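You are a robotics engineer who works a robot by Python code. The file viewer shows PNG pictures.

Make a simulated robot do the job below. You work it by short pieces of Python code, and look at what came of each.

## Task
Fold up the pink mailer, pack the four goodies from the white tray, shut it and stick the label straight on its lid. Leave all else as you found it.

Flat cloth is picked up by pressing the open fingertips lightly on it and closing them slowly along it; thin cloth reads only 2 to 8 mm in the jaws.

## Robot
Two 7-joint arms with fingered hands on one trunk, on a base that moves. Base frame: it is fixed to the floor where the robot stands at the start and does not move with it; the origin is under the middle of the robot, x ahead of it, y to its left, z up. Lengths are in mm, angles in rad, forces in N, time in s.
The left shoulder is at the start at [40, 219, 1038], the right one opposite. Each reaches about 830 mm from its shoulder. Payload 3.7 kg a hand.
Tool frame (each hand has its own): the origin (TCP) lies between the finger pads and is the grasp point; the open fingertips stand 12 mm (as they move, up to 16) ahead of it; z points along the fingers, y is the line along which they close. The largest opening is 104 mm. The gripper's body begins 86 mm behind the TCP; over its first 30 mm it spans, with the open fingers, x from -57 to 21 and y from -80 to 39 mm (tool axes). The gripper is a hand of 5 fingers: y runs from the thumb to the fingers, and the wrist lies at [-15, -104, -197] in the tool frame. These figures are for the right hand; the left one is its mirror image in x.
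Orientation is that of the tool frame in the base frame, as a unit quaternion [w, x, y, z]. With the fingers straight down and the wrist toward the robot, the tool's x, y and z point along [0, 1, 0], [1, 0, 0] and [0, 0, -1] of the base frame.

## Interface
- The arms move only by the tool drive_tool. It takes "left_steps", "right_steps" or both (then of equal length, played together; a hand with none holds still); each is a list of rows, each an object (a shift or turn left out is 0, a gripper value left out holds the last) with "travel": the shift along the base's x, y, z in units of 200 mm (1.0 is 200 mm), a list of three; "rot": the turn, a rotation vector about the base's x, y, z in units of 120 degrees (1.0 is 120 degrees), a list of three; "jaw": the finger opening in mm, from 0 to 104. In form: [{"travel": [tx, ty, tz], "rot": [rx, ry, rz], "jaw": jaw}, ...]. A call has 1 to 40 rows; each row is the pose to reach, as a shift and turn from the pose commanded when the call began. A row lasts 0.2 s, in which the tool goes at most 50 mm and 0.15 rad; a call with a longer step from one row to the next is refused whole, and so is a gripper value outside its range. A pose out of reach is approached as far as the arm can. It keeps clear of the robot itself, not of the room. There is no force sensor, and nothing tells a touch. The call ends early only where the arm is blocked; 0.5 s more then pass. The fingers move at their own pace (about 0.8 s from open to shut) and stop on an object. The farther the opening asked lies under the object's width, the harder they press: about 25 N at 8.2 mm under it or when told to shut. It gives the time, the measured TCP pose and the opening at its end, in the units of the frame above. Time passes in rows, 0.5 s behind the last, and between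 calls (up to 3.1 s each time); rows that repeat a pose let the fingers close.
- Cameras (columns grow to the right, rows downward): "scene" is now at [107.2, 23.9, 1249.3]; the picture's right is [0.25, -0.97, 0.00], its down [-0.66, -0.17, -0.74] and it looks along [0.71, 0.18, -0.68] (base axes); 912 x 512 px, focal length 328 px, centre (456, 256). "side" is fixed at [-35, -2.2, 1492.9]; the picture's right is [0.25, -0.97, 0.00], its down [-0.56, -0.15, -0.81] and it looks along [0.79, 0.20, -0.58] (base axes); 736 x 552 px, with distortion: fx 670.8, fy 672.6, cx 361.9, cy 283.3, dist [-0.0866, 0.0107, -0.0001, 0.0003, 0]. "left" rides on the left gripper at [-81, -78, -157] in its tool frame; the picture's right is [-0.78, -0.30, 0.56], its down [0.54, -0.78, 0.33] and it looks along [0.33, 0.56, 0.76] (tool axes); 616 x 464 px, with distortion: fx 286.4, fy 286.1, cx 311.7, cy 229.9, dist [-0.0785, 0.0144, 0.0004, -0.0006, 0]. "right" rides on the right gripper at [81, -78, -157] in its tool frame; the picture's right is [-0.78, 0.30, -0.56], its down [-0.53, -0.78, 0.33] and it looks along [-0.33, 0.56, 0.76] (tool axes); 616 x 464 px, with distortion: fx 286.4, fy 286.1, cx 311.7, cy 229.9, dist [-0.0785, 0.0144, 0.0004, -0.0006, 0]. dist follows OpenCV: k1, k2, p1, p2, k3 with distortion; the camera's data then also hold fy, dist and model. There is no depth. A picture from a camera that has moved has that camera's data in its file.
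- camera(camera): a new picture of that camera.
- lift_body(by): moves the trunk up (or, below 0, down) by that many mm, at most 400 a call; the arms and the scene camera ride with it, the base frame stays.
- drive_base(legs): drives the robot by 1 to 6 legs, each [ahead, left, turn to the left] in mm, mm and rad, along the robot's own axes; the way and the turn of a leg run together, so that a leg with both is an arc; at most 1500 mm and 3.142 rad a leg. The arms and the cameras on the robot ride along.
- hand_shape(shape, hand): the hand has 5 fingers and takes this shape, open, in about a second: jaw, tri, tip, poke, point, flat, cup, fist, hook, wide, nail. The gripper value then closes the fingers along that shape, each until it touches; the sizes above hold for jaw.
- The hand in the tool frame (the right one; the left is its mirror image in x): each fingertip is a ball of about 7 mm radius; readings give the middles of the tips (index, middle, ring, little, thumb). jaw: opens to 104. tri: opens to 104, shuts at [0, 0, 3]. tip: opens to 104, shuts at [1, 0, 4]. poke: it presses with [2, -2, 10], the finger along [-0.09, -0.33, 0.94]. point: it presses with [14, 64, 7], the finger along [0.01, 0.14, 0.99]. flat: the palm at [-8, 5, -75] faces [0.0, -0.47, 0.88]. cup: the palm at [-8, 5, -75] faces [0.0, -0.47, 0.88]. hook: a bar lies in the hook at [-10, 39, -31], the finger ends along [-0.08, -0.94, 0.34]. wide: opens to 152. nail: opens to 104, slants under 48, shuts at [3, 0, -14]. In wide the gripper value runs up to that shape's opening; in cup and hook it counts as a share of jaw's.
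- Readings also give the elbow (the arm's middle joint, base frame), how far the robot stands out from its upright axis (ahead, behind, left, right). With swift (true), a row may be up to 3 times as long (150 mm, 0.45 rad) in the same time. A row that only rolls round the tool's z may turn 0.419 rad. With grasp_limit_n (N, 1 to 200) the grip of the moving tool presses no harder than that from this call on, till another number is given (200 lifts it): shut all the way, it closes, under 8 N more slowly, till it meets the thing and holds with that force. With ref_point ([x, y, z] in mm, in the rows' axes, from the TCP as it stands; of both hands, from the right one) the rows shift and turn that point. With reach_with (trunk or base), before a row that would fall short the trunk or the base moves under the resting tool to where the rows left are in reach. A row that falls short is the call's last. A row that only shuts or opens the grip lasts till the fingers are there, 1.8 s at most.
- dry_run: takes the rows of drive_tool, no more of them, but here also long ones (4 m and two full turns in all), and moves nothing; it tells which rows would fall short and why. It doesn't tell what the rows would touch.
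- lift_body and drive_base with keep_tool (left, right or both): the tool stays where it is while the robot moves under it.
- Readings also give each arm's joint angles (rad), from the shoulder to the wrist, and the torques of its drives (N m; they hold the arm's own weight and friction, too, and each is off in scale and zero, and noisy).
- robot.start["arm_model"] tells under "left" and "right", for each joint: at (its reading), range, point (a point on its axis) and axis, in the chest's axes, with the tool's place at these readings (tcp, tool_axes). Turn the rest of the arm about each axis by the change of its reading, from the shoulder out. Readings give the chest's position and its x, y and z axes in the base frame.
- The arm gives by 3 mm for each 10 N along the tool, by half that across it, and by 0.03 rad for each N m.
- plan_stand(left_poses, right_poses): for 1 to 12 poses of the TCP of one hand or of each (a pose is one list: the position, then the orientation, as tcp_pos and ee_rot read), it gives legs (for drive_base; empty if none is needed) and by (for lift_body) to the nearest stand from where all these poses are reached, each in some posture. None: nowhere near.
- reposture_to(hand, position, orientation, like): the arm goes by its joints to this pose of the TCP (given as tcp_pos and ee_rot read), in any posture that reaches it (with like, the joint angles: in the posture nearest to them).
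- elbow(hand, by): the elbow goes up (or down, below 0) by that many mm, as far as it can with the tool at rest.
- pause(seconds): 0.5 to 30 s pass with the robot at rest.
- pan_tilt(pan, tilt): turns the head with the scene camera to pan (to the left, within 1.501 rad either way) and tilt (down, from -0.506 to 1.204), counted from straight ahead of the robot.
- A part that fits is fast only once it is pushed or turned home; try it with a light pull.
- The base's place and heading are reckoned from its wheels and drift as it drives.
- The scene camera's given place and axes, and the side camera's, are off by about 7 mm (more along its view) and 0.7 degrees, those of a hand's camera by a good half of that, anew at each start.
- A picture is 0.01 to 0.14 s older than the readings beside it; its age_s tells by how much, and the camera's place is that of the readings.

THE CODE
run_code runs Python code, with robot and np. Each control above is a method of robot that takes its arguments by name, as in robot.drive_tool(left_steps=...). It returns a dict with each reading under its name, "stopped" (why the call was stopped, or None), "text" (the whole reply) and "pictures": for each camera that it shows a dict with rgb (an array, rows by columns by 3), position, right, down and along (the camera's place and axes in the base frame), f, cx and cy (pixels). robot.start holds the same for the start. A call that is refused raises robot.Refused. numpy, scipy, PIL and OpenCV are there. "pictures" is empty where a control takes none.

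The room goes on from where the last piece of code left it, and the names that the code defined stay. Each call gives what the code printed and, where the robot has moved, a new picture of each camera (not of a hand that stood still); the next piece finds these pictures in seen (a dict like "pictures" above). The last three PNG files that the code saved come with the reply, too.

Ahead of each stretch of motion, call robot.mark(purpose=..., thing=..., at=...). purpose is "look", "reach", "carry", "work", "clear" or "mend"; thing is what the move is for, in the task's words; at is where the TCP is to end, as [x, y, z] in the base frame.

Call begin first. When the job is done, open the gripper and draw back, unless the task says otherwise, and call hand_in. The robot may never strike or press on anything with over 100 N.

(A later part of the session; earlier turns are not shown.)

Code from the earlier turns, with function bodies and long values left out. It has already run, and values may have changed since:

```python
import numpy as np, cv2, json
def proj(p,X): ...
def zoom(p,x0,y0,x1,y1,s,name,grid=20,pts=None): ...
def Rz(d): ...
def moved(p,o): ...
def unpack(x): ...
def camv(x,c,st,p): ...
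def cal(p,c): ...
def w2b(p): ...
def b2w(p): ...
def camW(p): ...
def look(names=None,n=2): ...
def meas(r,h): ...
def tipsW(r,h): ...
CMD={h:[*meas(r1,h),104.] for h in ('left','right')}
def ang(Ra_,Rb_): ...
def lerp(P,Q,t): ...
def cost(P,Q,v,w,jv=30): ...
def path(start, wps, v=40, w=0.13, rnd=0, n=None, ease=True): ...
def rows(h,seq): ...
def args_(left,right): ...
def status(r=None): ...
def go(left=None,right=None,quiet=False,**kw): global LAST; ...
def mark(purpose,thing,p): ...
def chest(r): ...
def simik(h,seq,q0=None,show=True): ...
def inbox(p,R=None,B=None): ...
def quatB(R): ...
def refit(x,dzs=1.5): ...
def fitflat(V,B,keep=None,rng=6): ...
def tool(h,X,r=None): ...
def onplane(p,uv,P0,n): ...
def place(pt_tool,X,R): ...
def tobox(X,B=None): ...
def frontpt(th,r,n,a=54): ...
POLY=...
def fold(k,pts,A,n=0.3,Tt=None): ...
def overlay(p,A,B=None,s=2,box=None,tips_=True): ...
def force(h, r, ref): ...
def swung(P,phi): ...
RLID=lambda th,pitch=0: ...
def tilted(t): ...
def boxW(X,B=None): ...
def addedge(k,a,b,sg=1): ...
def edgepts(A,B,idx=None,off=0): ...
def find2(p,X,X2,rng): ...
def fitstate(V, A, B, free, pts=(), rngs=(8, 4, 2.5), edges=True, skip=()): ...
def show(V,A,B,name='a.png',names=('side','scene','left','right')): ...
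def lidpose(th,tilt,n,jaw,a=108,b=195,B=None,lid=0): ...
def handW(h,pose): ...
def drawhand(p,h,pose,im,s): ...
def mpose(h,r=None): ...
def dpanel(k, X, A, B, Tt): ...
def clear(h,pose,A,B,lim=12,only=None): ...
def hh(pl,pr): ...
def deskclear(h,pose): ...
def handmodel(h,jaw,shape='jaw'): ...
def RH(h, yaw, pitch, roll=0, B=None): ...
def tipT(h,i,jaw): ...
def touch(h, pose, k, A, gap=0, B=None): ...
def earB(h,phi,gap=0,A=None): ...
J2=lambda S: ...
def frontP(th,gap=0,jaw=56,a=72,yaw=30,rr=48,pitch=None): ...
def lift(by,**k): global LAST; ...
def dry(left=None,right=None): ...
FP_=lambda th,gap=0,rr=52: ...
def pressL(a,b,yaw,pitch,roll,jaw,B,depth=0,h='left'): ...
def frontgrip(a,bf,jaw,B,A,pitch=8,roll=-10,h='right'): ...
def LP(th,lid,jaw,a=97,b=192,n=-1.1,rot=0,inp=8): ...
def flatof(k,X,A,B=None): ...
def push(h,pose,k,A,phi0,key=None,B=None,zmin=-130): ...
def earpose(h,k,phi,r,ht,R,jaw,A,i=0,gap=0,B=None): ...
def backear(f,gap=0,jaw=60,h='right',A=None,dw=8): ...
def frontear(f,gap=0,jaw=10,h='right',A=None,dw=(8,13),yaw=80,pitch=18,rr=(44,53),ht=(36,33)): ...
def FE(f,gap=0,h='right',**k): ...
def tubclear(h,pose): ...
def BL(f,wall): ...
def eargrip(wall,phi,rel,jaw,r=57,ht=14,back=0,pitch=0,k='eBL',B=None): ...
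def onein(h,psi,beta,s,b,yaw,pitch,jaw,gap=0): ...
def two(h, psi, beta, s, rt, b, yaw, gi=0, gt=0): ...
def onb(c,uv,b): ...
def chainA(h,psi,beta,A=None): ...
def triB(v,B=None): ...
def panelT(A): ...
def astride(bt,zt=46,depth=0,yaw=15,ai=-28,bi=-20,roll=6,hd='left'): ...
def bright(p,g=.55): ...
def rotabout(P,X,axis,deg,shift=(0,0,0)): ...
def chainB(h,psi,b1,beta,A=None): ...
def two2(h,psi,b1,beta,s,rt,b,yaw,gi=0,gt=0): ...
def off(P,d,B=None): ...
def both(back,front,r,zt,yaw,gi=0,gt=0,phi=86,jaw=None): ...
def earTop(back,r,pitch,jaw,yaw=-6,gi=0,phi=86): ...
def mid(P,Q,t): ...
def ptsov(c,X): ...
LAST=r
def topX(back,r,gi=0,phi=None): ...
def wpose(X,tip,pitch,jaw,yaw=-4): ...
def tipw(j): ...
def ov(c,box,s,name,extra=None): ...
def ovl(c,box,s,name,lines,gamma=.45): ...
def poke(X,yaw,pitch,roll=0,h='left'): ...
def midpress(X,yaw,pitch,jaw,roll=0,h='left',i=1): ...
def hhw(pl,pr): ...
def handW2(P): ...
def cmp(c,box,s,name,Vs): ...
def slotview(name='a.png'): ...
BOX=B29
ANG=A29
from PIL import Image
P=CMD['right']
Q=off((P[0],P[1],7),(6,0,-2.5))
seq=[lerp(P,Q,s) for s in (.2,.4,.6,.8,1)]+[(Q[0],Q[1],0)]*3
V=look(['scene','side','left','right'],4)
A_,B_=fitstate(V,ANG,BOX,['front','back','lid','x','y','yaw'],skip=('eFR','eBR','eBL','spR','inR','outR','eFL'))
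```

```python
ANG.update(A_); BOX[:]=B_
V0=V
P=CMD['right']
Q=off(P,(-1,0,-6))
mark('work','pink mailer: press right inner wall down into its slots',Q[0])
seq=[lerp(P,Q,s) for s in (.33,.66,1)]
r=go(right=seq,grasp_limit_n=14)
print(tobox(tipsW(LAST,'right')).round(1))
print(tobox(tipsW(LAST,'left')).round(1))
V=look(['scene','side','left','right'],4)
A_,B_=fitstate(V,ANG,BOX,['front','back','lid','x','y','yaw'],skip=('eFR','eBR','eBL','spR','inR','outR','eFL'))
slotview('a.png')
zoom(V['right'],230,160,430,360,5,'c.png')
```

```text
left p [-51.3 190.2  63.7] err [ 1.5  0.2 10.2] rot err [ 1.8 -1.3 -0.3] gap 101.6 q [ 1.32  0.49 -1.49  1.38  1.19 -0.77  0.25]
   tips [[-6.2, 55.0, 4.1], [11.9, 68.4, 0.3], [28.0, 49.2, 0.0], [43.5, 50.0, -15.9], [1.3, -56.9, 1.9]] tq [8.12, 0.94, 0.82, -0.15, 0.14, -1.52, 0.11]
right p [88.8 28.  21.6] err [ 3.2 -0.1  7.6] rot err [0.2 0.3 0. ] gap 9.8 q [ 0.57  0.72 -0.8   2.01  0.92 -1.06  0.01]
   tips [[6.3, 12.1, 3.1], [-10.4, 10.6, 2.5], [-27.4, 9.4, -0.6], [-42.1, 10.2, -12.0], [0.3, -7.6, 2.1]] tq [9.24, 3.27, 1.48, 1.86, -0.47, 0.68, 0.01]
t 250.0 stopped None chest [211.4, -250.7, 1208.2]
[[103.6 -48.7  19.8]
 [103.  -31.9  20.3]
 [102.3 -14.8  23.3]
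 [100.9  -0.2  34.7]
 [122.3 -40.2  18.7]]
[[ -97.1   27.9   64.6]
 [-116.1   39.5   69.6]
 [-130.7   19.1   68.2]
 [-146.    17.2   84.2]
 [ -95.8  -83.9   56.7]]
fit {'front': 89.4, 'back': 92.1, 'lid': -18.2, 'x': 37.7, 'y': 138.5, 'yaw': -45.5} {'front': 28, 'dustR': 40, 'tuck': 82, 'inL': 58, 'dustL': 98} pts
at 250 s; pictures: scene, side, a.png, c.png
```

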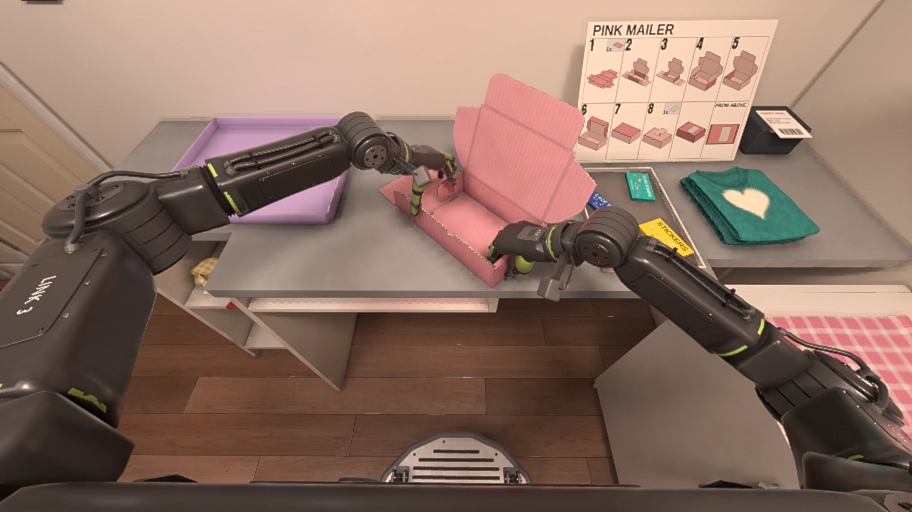

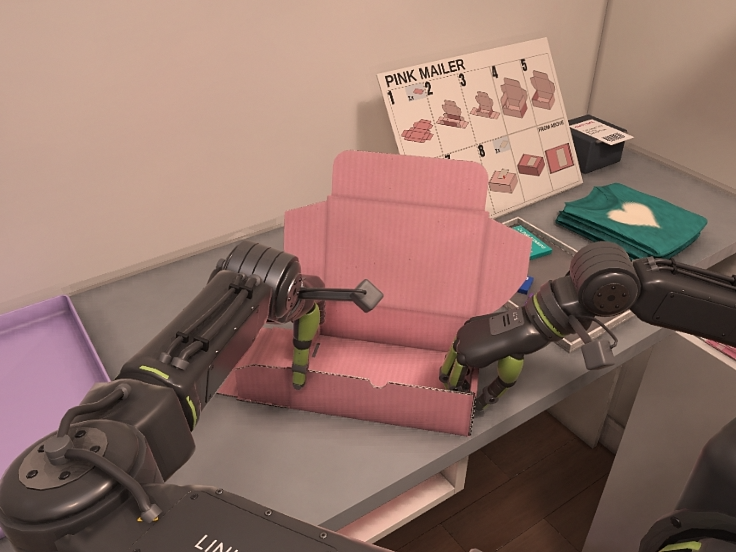

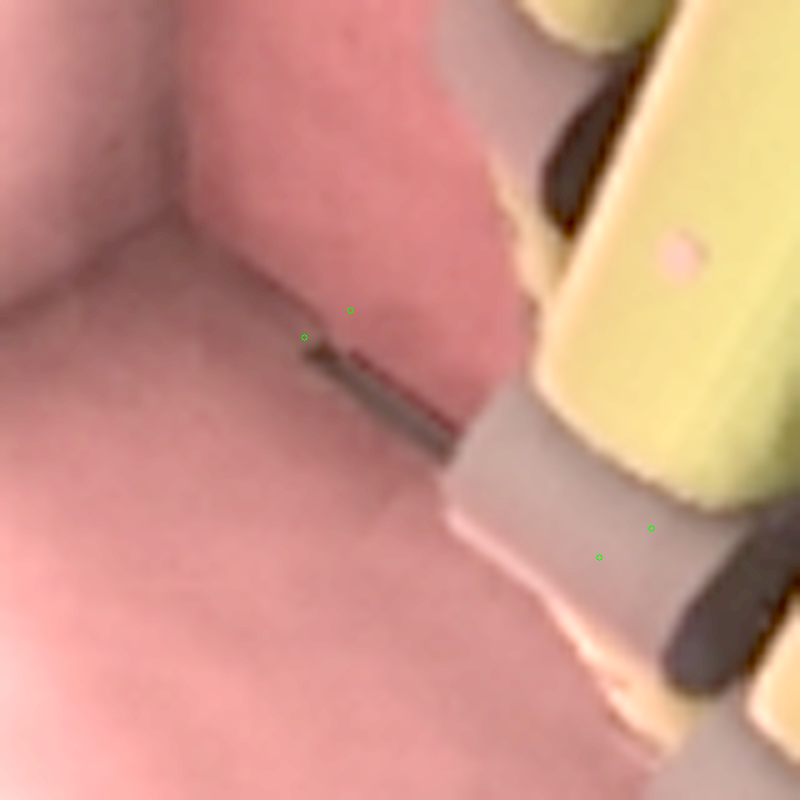

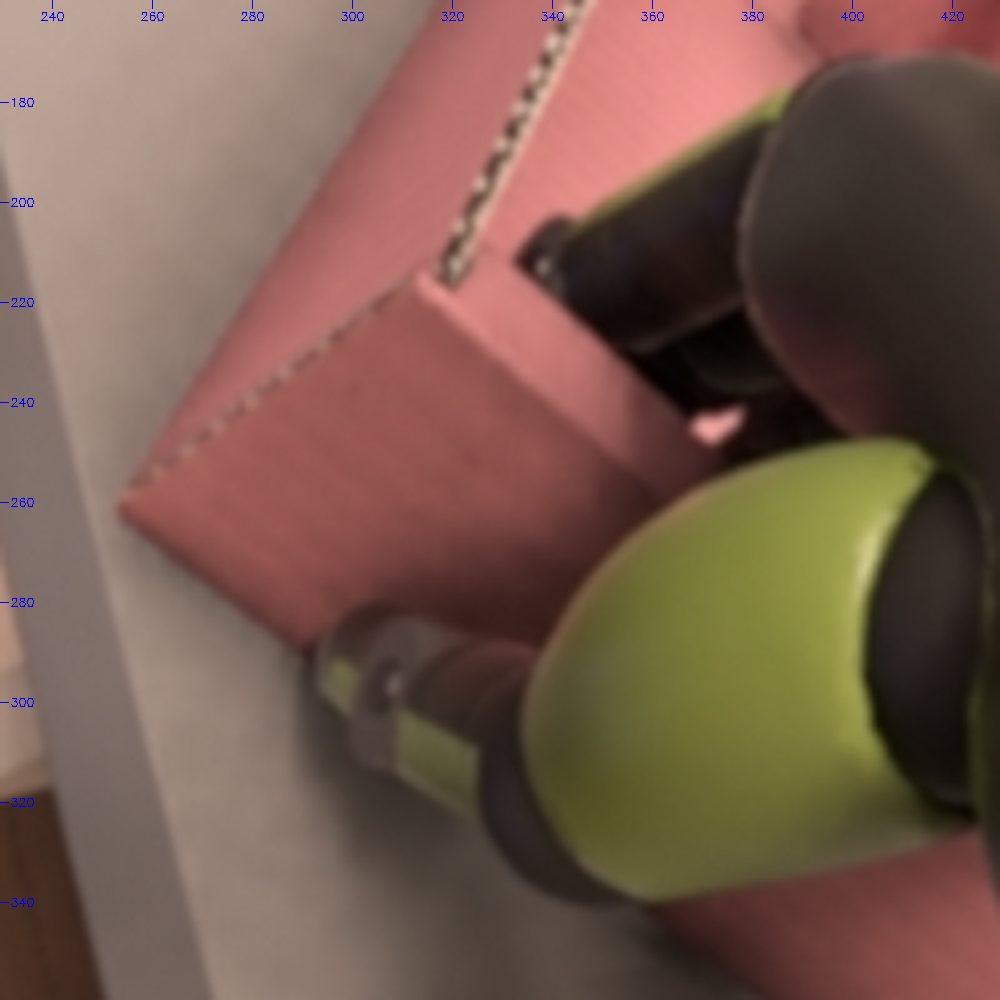

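```python
ANG.update(A_); BOX[:]=B_
PL=CMD['left']
T0=midpress((109.8,-67,80),-6,36,80)
print(tobox(PL[0]),tobox(T0[0]))
print([tobox(T0[0]+T0[1]@tipT('left',i,80)).round(1).ravel() for i in range(5)])
```

```text
[-100.1236938   -28.49787803   53.50097733] [ 124.96007126 -106.0039485    55.61016112]
[array([126.7, -65.2,  80. ]), array([109.8, -67. ,  80. ]), array([ 94.1, -71. ,  83.2]), array([ 78.8, -78.1,  94.1]), array([ 128.8, -142.1,   25.6])]
at 250 s; pictures: none, as the robot has not moved
```

```python
PL=CMD['left']; PR=CMD['right']
U1=off((PL[0],PL[1],134),(0,0,12)); U2=off((PL[0],PL[1],134),(0,-3,35))
Rm=lerp(PL,T0,.4)[1]
U3=(boxW((-40,-55,125)).ravel(),Rm,104)
s1=path(PL,[(*U1,10),(*U2,25),(*U3,40)],rnd=1)
T1=off(T0,(0,0,8)); T2=off(T0,(-12,0,55))
s2=path((U3[0],U3[1],104),[(*T2,45),(*T1,20)],rnd=2)
print(len(s1),len(s2),[round(hh(p,(PR[0],PR[1],9)),0) for p in s2])
A={**ANG,'outR':90}
print([clear('left',p,A,BOX,8) for p in s2])
dry(left=s1+s2)
mark('clear','pink mailer: let go of the long walls',U3[0])
R1=off(PR,(0,0,3))
go(left=s1,right=[lerp(PR,R1,min(1,(i+1)/3)) for i in range(len(s1))])
r=robot.hand_shape(shape='jaw',hand='left'); LAST=r; CMD['left']=[CMD['left'][0],CMD['left'][1],104]
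mark('reach','pink mailer: top of the right wall',T1[0])
go(left=s2)
print(tobox(tipsW(LAST,'right')).round(1))
print(tobox(tipsW(LAST,'left')).round(1))
V=look(['scene','side','left','right'],4)
A_,B_=fitstate(V,ANG,BOX,['front','back','lid','x','y','yaw'],skip=('eFR','eBR','eBL','spR','inR','outR','eFL'))
slotview('a.png')
zoom(V['right'],230,120,430,320,5,'c.png')
```

```text
5 9 [np.float64(106.0), np.float64(67.0), np.float64(37.0), np.float64(25.0), np.float64(14.0), np.float64(2.0), np.float64(-5.0), np.float64(-6.0), np.float64(-6.0)]
[{}, {}, {}, {}, {}, {}, {}, {}, {}]
14 rows: every row is in reach
left p [-29.2 125.8 126.5] err [ 0.4 -2.8  1.5] rot err [ 0.1 -0.1  0.3] gap 93.9 q [ 1.33  0.66 -1.45  1.85  0.84 -0.8   0.69]
   tips [[-5.8, 51.4, 4.2], [11.5, 58.5, 3.1], [27.8, 59.6, -0.7], [43.0, 57.1, -18.1], [0.6, -50.6, 3.5]] tq [14.34, -0.34, 6.64, 0.49, -0.41, 0.79, 0.0]
right p [87.4 28.2 21.5] err [1.8 0.1 4.5] rot err [-0.1  0.4  0.1] gap 9.9 q [ 0.57  0.72 -0.8   2.01  0.92 -1.08  0.02]
   tips [[5.3, 13.0, 3.1], [-10.4, 10.6, 2.5], [-27.8, 10.2, 0.4], [-42.1, 10.2, -12.0], [0.3, -7.6, 2.1]] tq [10.83, 4.06, 2.24, 1.98, -0.43, 0.68, 0.0]
t 251.5 stopped None chest [214.3, -248.7, 1206.7]
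left p [ 50.1 -27.1  65.1] err [ 0.5 -2.2  1.5] rot err [ 0.1 -0.1  0.1] gap 83.6 q [ 0.71  0.58 -1.45  2.25 -0.32 -0.97  1.18]
   tips [[-5.4, 50.6, 5.0], [10.6, 44.4, 4.2], [27.0, 48.1, 1.1], [42.7, 48.9, -14.9], [1.0, -42.9, 3.6]] tq [8.94, -0.28, 4.33, 4.41, -0.86, 0.34, -0.04]
right p [87.6 28.1 21.3] err [2.1 0.  4.3] rot err [-0.2  0.4 -0.1] gap 10.1 q [ 0.57  0.72 -0.8   2.01  0.92 -1.07  0.01]
   tips [[5.3, 13.0, 3.1], [-10.4, 10.6, 2.5], [-27.8, 10.2, 0.4], [-42.1, 10.2, -12.0], [0.3, -7.6, 2.1]] tq [11.23, 3.62, 1.83, 2.62, -0.31, 0.6, 0.03]
t 255.0 stopped None chest [212.7, -249.6, 1208.7]
[[101.3 -48.7  19.7]
 [101.7 -32.8  19.9]
 [100.2 -15.4  21.9]
 [ 99.7  -1.   34.1]
 [121.1 -41.2  18.4]]
[[ 127.6  -63.    90.9]
 [ 112.3  -70.2   87.9]
 [  95.9  -70.8   92.6]
 [  81.2  -81.2  106. ]
 [ 129.4 -139.7   36.9]]
fit {'front': 89.3, 'back': 91.5, 'lid': -17.6, 'x': 36.6, 'y': 140.3, 'yaw': -45.7} {'dustR': 43, 'tuck': 125, 'inL': 62, 'dustL': 81, 'front': 5} pts
at 255 s; pictures: scene, left, side, a.png, c.png
```

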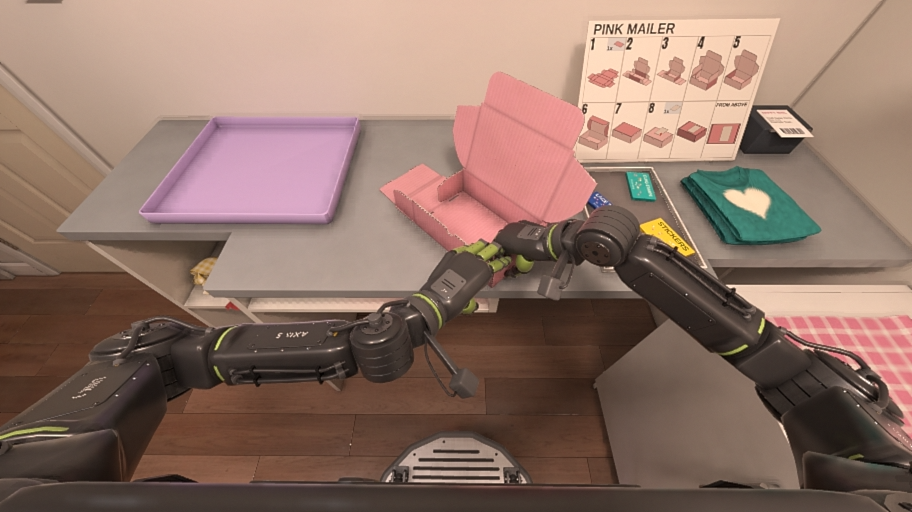

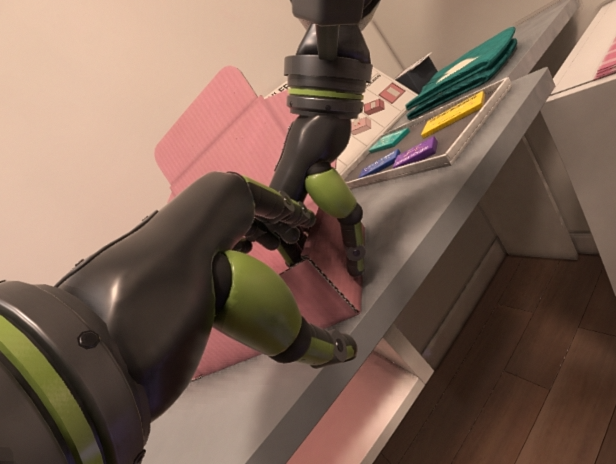

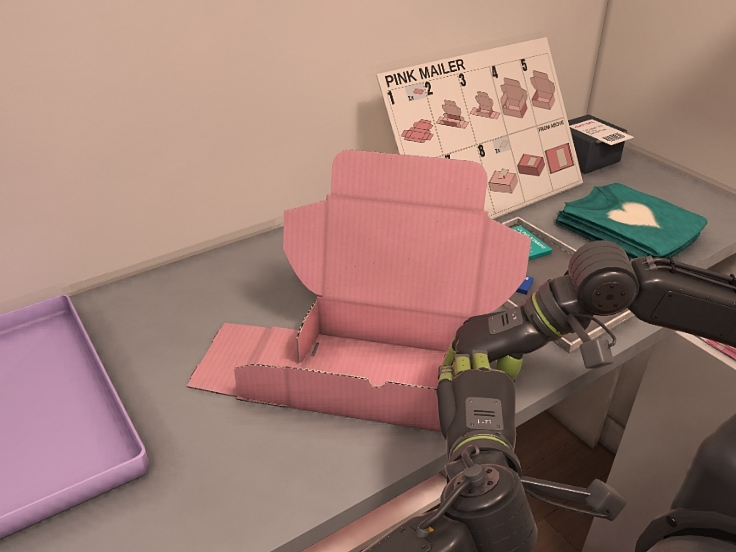

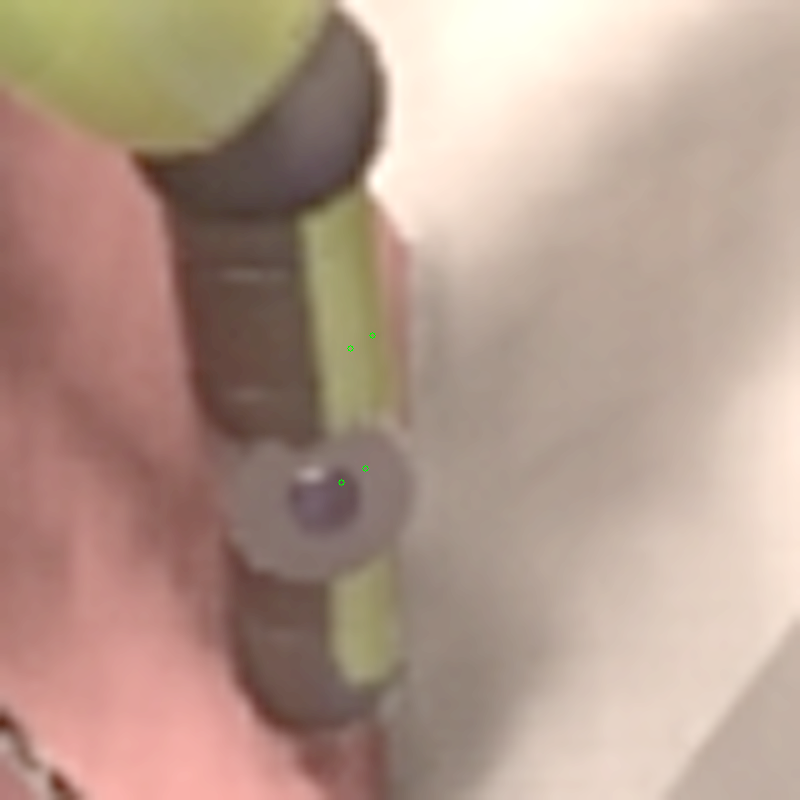

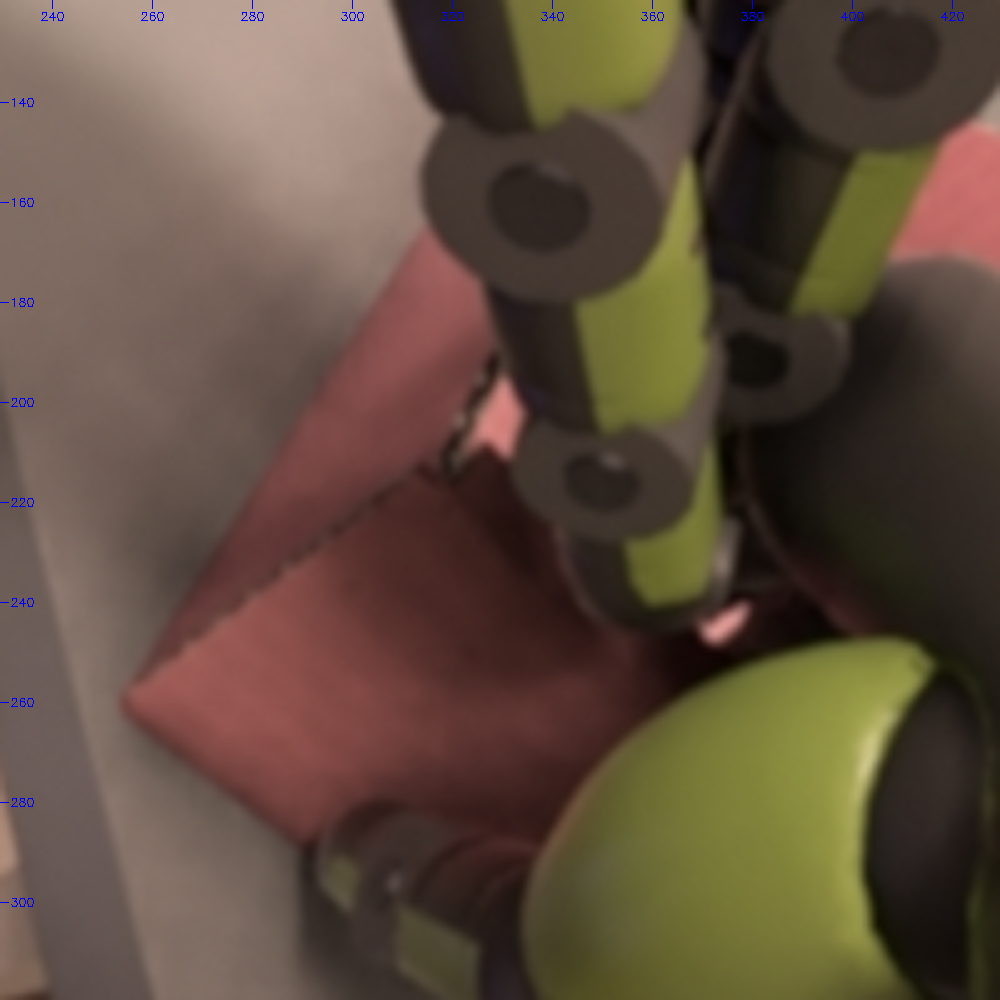

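```python
ANG.update(A_); BOX[:]=B_
V0=V
PL=CMD['left']; PR=CMD['right']
T0=midpress((108.3,-65,80.5),-6,36,80)
mark('work','pink mailer: press right wall top down',T0[0])
R1=off(PR,(0,0,1.5))
go(right=[R1,R1],grasp_limit_n=5,quiet=True)
go(left=[lerp(PL,T0,.5),T0])
print(tobox(tipsW(LAST,'right')).round(1))
print(tobox(tipsW(LAST,'left')).round(1))
V=look(['scene','side','left','right'],4)
A_,B_=fitstate(V,ANG,BOX,['front','back','lid','x','y','yaw'],skip=('eFR','eBR','eBL','spR','inR','outR','eFL'))
zoom(V['left'],260,190,380,330,7,'a.png')
zoom(V['right'],280,170,380,270,9,'c.png')
```

```text
left p [ 46.8 -22.7  57.2] err [-1.5 -2.1  1.1] rot err [0.1 0.1 0.2] gap 80.8 q [ 0.7   0.59 -1.45  2.22 -0.34 -0.93  1.19]
   tips [[-6.2, 46.2, 4.5], [9.9, 47.0, 4.3], [27.0, 48.1, 1.1], [42.7, 48.9, -14.9], [-0.1, -47.9, 3.1]] tq [8.53, 0.02, 5.05, 3.39, -0.96, 0.22, 0.1]
right p [87.5 28.4 21.5] err [1.9 0.3 3. ] rot err [-0.3  0.4 -0.2] gap 9.4 q [ 0.57  0.72 -0.8   2.01  0.92 -1.07  0.01]
   tips [[5.6, 12.9, 4.4], [-11.0, 12.3, 2.7], [-27.6, 9.5, 0.0], [-41.4, 9.4, -12.3], [0.1, -7.8, 2.4]] tq [11.34, 3.67, 1.96, 2.65, -0.06, 0.41, -0.09]
t 256.8 stopped None chest [212.6, -248.1, 1207.9]
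[[103.2 -49.   18.5]
 [101.8 -32.4  20.1]
 [102.8 -15.5  22.4]
 [102.4  -1.6  34.5]
 [123.1 -40.9  18.3]]
[[ 125.8  -66.1   80.7]
 [ 109.7  -67.3   81.4]
 [  92.8  -70.1   84.7]
 [  78.2  -80.5   98.1]
 [ 127.9 -143.2   26.5]]
fit {'front': 89.4, 'back': 92.1, 'lid': -18.4, 'x': 37.0, 'y': 140.4, 'yaw': -45.6} {'dustR': 45, 'tuck': 124, 'inL': 62, 'dustL': 85, 'front': 7} pts
at 257 s; pictures: scene, left, side, a.png, c.png
```

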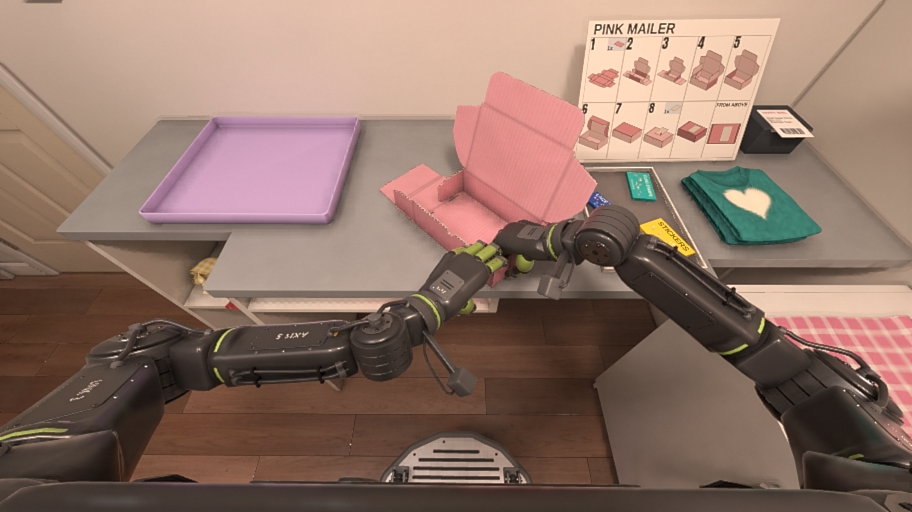

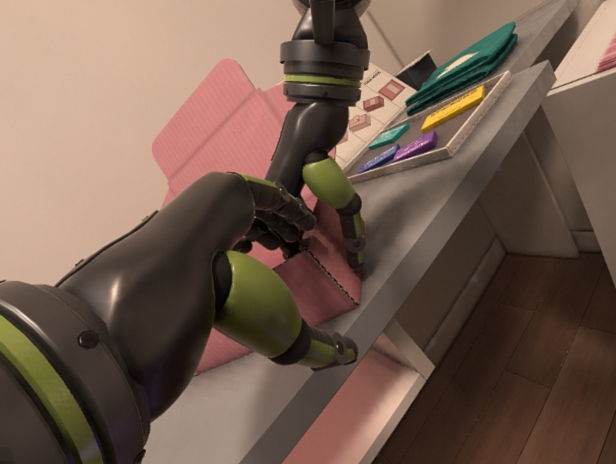

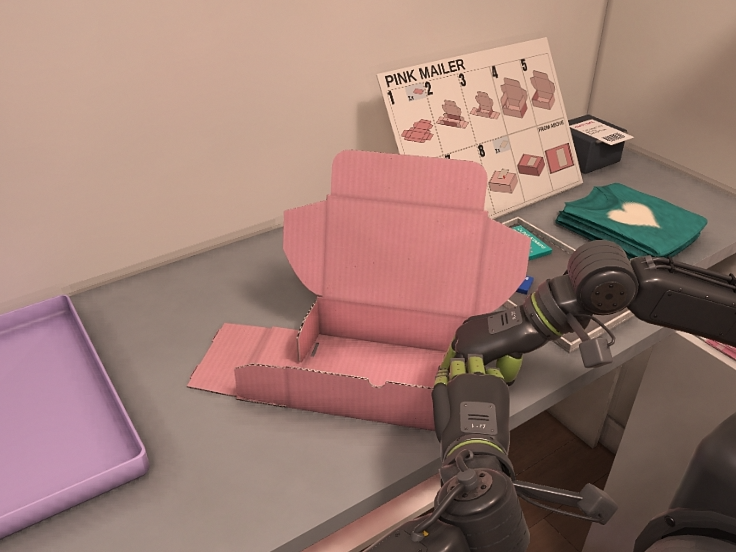

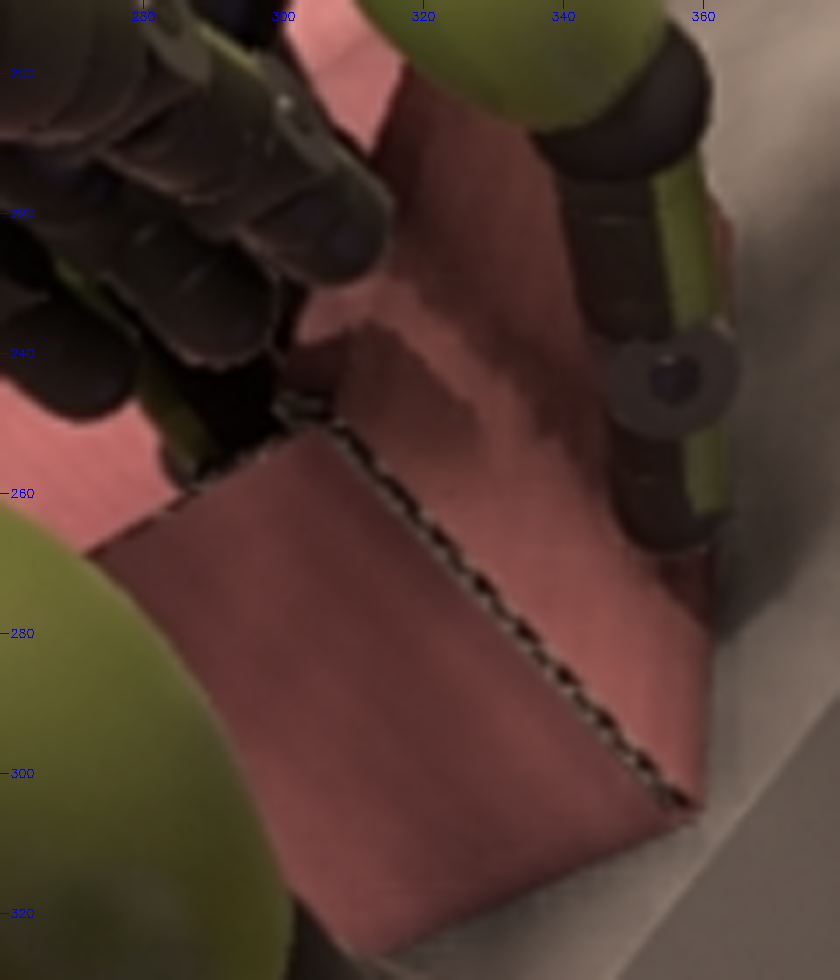

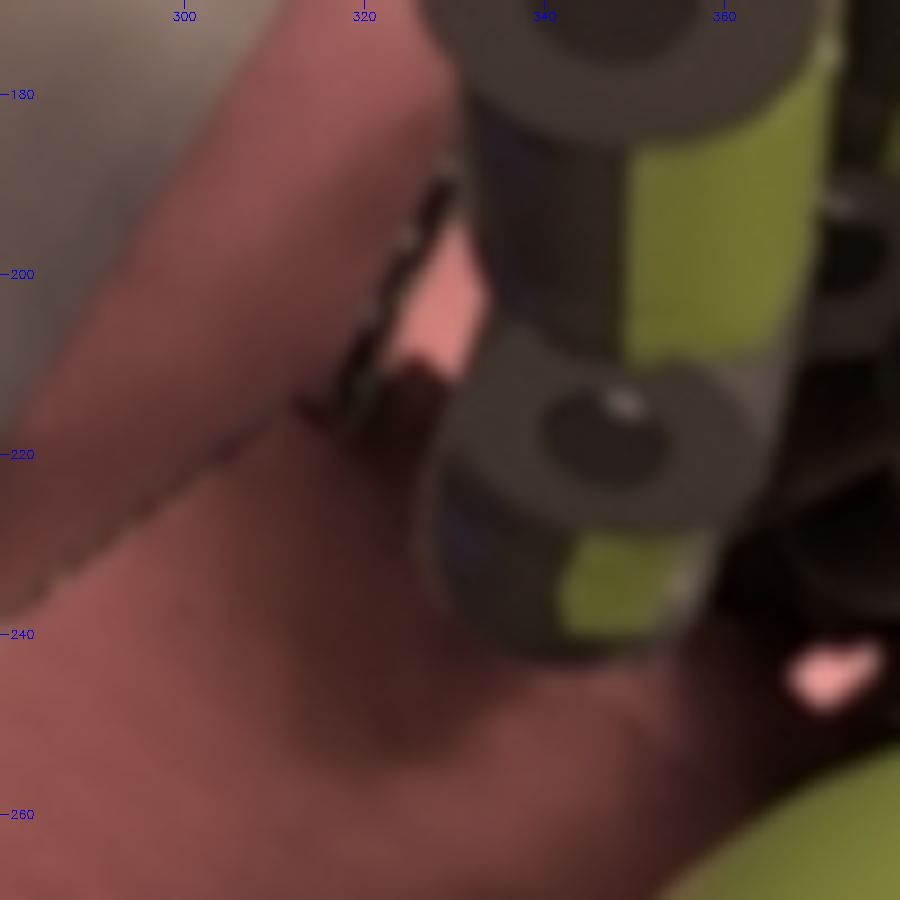

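```python
V0=V
PL=CMD['left']; PR=CMD['right']
T1=off(PL,(-0.5,0,-14)); R1=off(PR,(0,0,-3))
mark('work','pink mailer: press right wall top down',T1[0])
go(left=[lerp(PL,T1,s) for s in (.3,.6,.85,1)],right=[lerp(PR,R1,s) for s in (.3,.6,.85,1)])
print(tobox(tipsW(LAST,'right')).round(1))
print(tobox(tipsW(LAST,'left')).round(1))
V=look(['scene','side','left','right'],4)
A_,B_=fitstate(V,ANG,BOX,['front','back','lid','x','y','yaw'],skip=('eFR','eBR','eBL','spR','inR','outR','eFL'))
zoom(V['left'],260,170,380,310,7,'a.png')
zoom(V['right'],280,170,380,270,9,'c.png')
```

```text
left p [ 47.3 -22.6  47.4] err [-0.7 -2.3  5.3] rot err [ 1.1 -0.7  0.3] gap 81.8 q [ 0.68  0.59 -1.46  2.19 -0.41 -0.9   1.23]
   tips [[-6.2, 46.2, 4.5], [10.7, 51.0, 3.1], [27.0, 48.1, 1.1], [42.7, 48.9, -14.9], [-0.1, -47.9, 3.1]] tq [5.14, 1.58, 1.69, 0.6, 0.42, -0.12, 0.01]
right p [87.  29.8 20.1] err [1.5 1.7 4.6] rot err [-0.   0.3 -0.1] gap 9.4 q [ 0.57  0.72 -0.8   2.    0.92 -1.06  0.01]
   tips [[5.6, 12.9, 4.4], [-11.5, 10.8, 3.2], [-27.6, 9.5, 0.0], [-41.4, 9.4, -12.3], [-0.8, -9.4, 2.2]] tq [9.75, 3.88, 1.75, 2.87, 0.26, 0.55, 0.02]
t 258.1 stopped None chest [211.4, -250.1, 1208.1]
[[101.9 -48.3  17.1]
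 [101.9 -31.1  18.1]
 [101.4 -14.9  21.1]
 [101.1  -1.   33.3]
 [123.3 -39.1  16.9]]
[[ 126.   -66.2   71.8]
 [ 108.9  -65.1   75.9]
 [  93.1  -70.3   75.7]
 [  78.5  -81.1   89. ]
 [ 128.1 -142.1   15.9]]
fit {'front': 87.1, 'back': 84.7, 'lid': -18.5, 'x': 37.6, 'y': 140.4, 'yaw': -45.6} {'dustR': 42, 'tuck': 122, 'inL': 62, 'dustL': 81, 'front': 4} pts
at 258 s; pictures: scene, left, side, a.png, c.png
```

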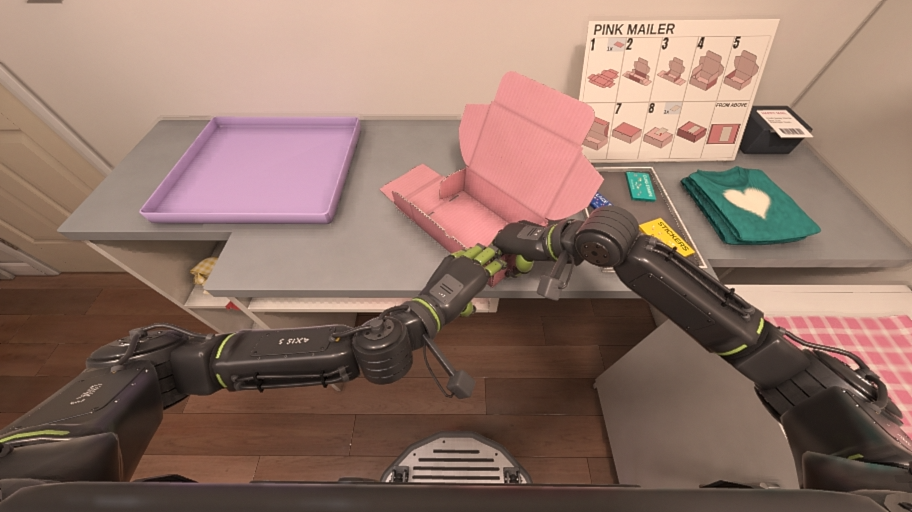

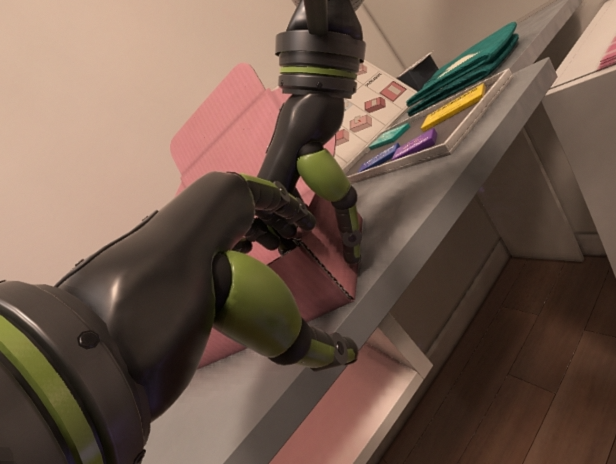

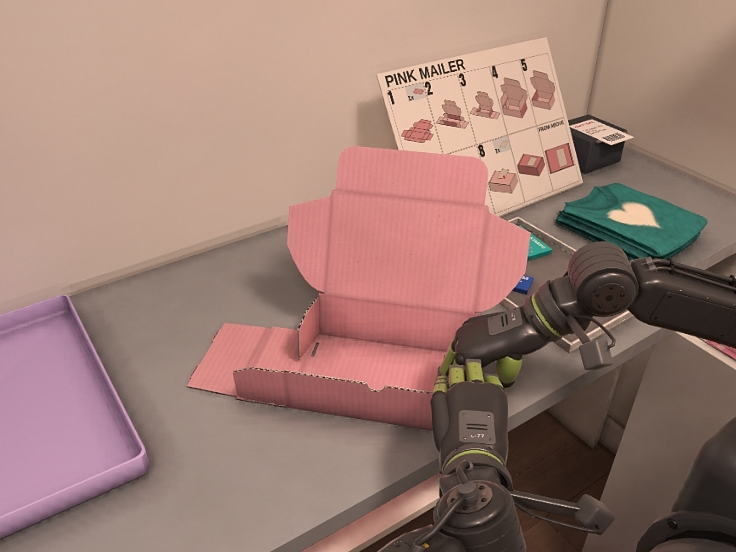

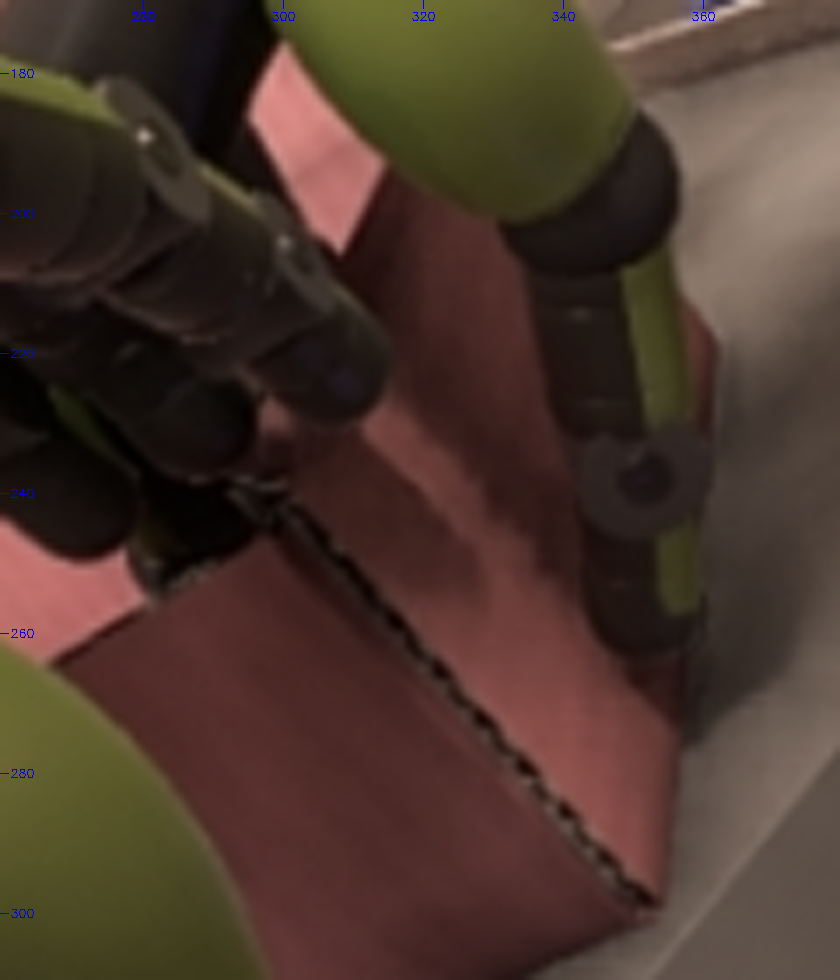

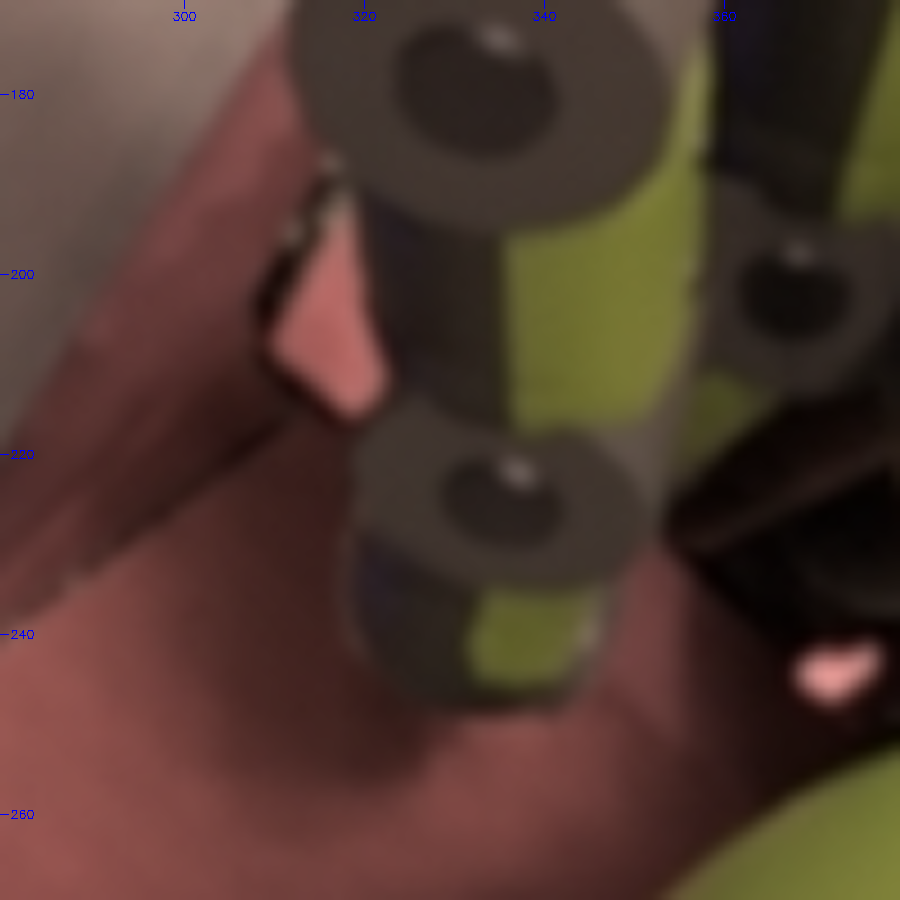

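```python
V1=look(['left','right','side'],8)
ovl('left',(280,220,320,260),22,'a.png',[],gamma=.4) if False else None
def gz(Vc,box,s,name,g=.45,pts=()):
    x0,y0,x1,y1=box
    im=np.asarray(Image.fromarray(Vc['rgb'][y0:y1,x0:x1].astype(np.uint8)).resize(((x1-x0)*s,(y1-y0)*s),Image.BICUBIC)).astype(float)
    im=(im/ max(1,np.percentile(im,99.5))).clip(0,1)**g*255
    im=np.ascontiguousarray(im.astype(np.uint8))
    import cv2
    for X,col in pts:
        uv=(proj(Vc,boxW(np.array(X,float)))-[x0,y0]+.5)*s
        cv2.polylines(im,[uv.round().astype(np.int32)],False,col,1,cv2.LINE_AA)
    if name: Image.fromarray(im).save(name)
    return im
a=gz(V0['left'],(285,228,325,268),14,None); b=gz(V1['left'],(278,220,318,260),14,None)
Image.fromarray(np.hstack([a,b])).save('a.png')
a=gz(V0['right'],(295,190,345,240),12,None); b=gz(V1['right'],(295,190,345,240),12,None)
Image.fromarray(np.hstack([a,b])).save('c.png')
```

```text
at 258 s; pictures: a.png, c.png
```

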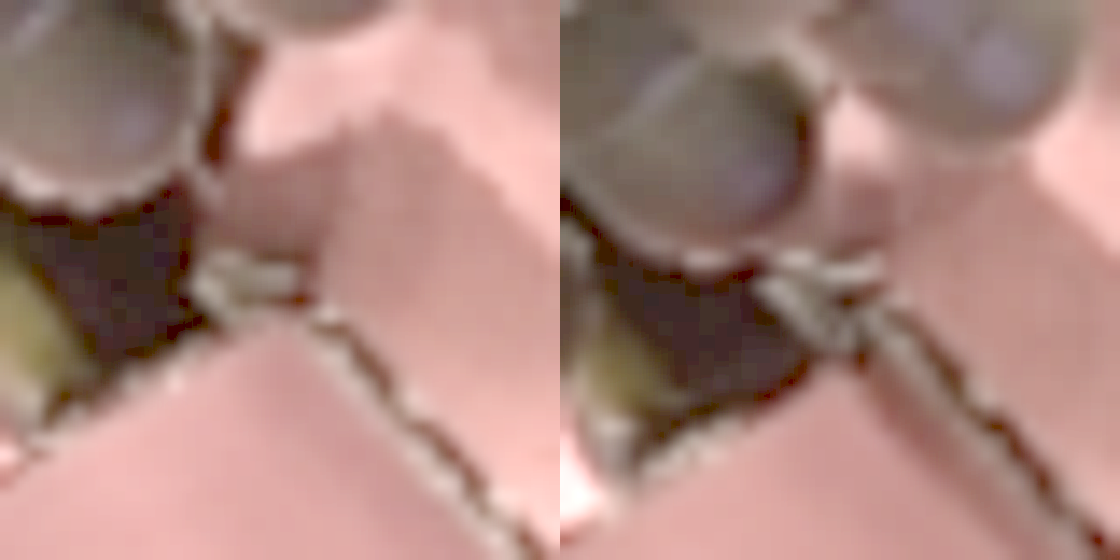

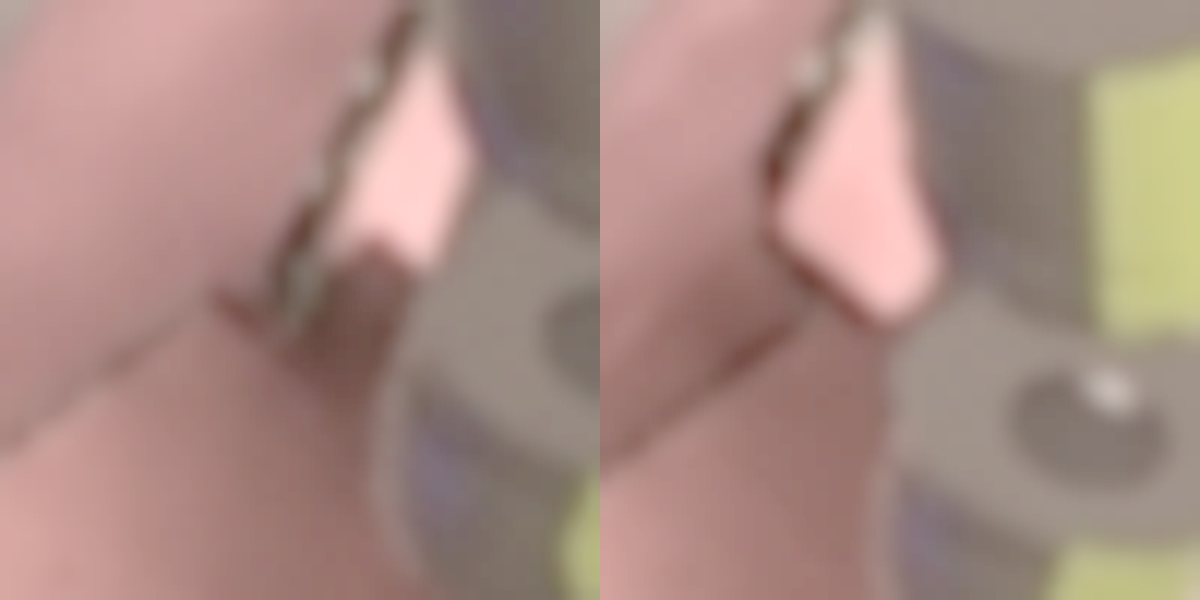

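```python
print(POLY['spR'],POLY['inR'],POLY['outR'])
def prof(psi,b1,beta,b=-72,S='R'):
    sa=1 if S=='R' else -1
    A=chainB('right' if S=='R' else 'left',psi,b1,beta); out=[]
    for k,(u0,u1) in (('out',(165,183.2)),('sp',(183.2,189.7)),('in',(189.7,205))):
        out.append(np.vstack([fold(k+S,(sa*u,b),A,n=n) for u,n in ((u0,0),(u1,0),(u1,-2.2),(u0,-2.2),(u0,0))]))
    return out
ims=[]
for b1,col in ((90,(0,255,0)),(75,(255,255,0)),(60,(0,255,255))):
    ims.append(gz(V1['left'],(282,222,314,254),14,None,pts=[(X,col) for X in prof(90,b1,182)]))
Image.fromarray(np.hstack(ims)).save('a.png')
```

```text
[(183.2, -72), (189.7, -72), (189.7, 72), (183.2, 72)] [(189.7, -72), (256.5, -68), (256.5, 68), (189.7, 72)] [(115, -75.5), (183.2, -75.5), (183.2, 75.5), (115, 75.5)]
at 258 s; pictures: a.png
```

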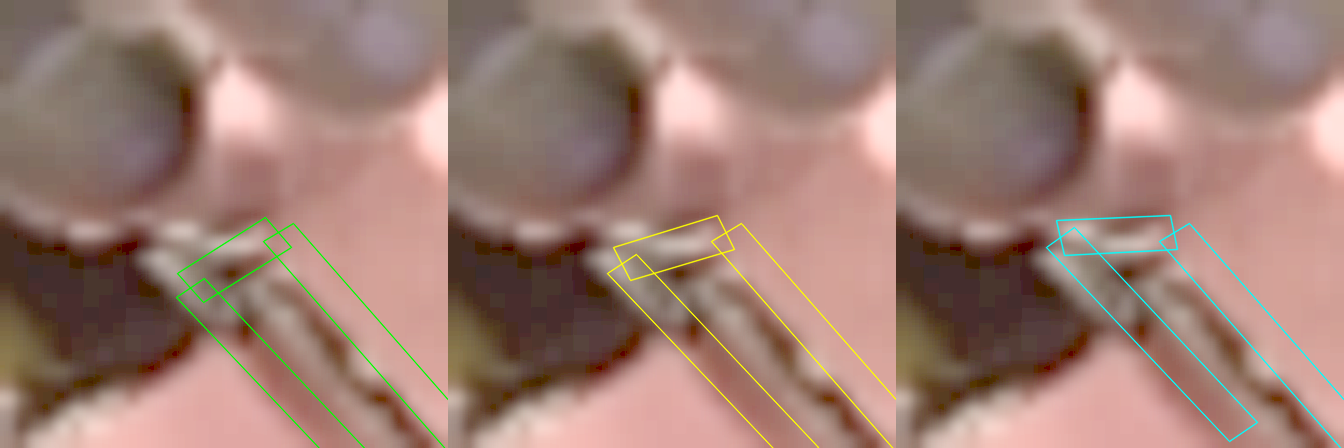

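```python
ANG.update(A_); BOX[:]=B_
PL=CMD['left']; PR=CMD['right']
L0=off(PL,(0,0,14)); R0_=off((PR[0],PR[1],13),(-3.3,0,5.5))
mark('mend','pink mailer: ease the right inner wall back before its slots',R0_[0])
go(left=[lerp(PL,L0,.5),L0,L0,L0],right=[PR,(off(PR,(-1,0,2))[0],PR[1],13),R0_,R0_],quiet=True)
print(tobox(tipsW(LAST,'right')).round(1))
print(tobox(tipsW(LAST,'left')).round(1))
status(LAST)
V=look(['scene','side','left','right'],6)
A_,B_=fitstate(V,ANG,BOX,['front','back','lid','x','y','yaw'],skip=('eFR','eBR','eBL','spR','inR','outR','eFL'))
gz(V['left'],(265,205,345,285),11,'a.png')
gz(V['right'],(280,170,400,290),7,'c.png');
```

```text
[[ 95.8 -49.4  19.1]
 [ 95.8 -32.   21.5]
 [ 95.4 -16.8  24.5]
 [ 95.5  -0.6  36.3]
 [121.6 -39.9  20. ]]
[[ 125.5  -65.9   81.2]
 [ 108.9  -67.6   81.4]
 [  92.5  -69.9   85.1]
 [  77.8  -80.2   98.5]
 [ 127.5 -143.1   27. ]]
left p [ 48.1 -22.3  57.7] err [ 0.1 -2.   1.6] rot err [ 0.  -0.   0.2] gap 80.3 q [ 0.71  0.58 -1.46  2.22 -0.34 -0.94  1.2 ]
   tips [[-6.2, 46.2, 4.5], [10.5, 46.4, 4.4], [27.0, 48.1, 1.1], [42.7, 48.9, -14.9], [-0.1, -47.9, 3.1]] tq [8.7, 0.08, 4.37, 4.39, -0.93, 0.43, 0.01]
right p [85.3 32.3 23.2] err [2.  1.9 2.2] rot err [-0.2  0.2 -0.2] gap 11.8 q [ 0.58  0.71 -0.8   2.    0.92 -1.08  0.02]
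   tips [[5.9, 15.1, 5.7], [-11.3, 13.2, 3.1], [-26.5, 12.1, -0.1], [-42.5, 11.2, -12.1], [-0.3, -11.4, 2.0]] tq [12.32, 2.84, 2.59, 3.56, -0.06, 1.25, 0.03]
t 260.1 stopped None chest [213.5, -248.4, 1208.3]
fit {'front': 88.2, 'back': 85.0, 'lid': -20.3, 'x': 37.0, 'y': 142.8, 'yaw': -45.8} {'dustR': 39, 'tuck': 122, 'inL': 61, 'dustL': 80, 'front': 4} pts
at 260 s; pictures: scene, right, left, side, a.png, c.png
```

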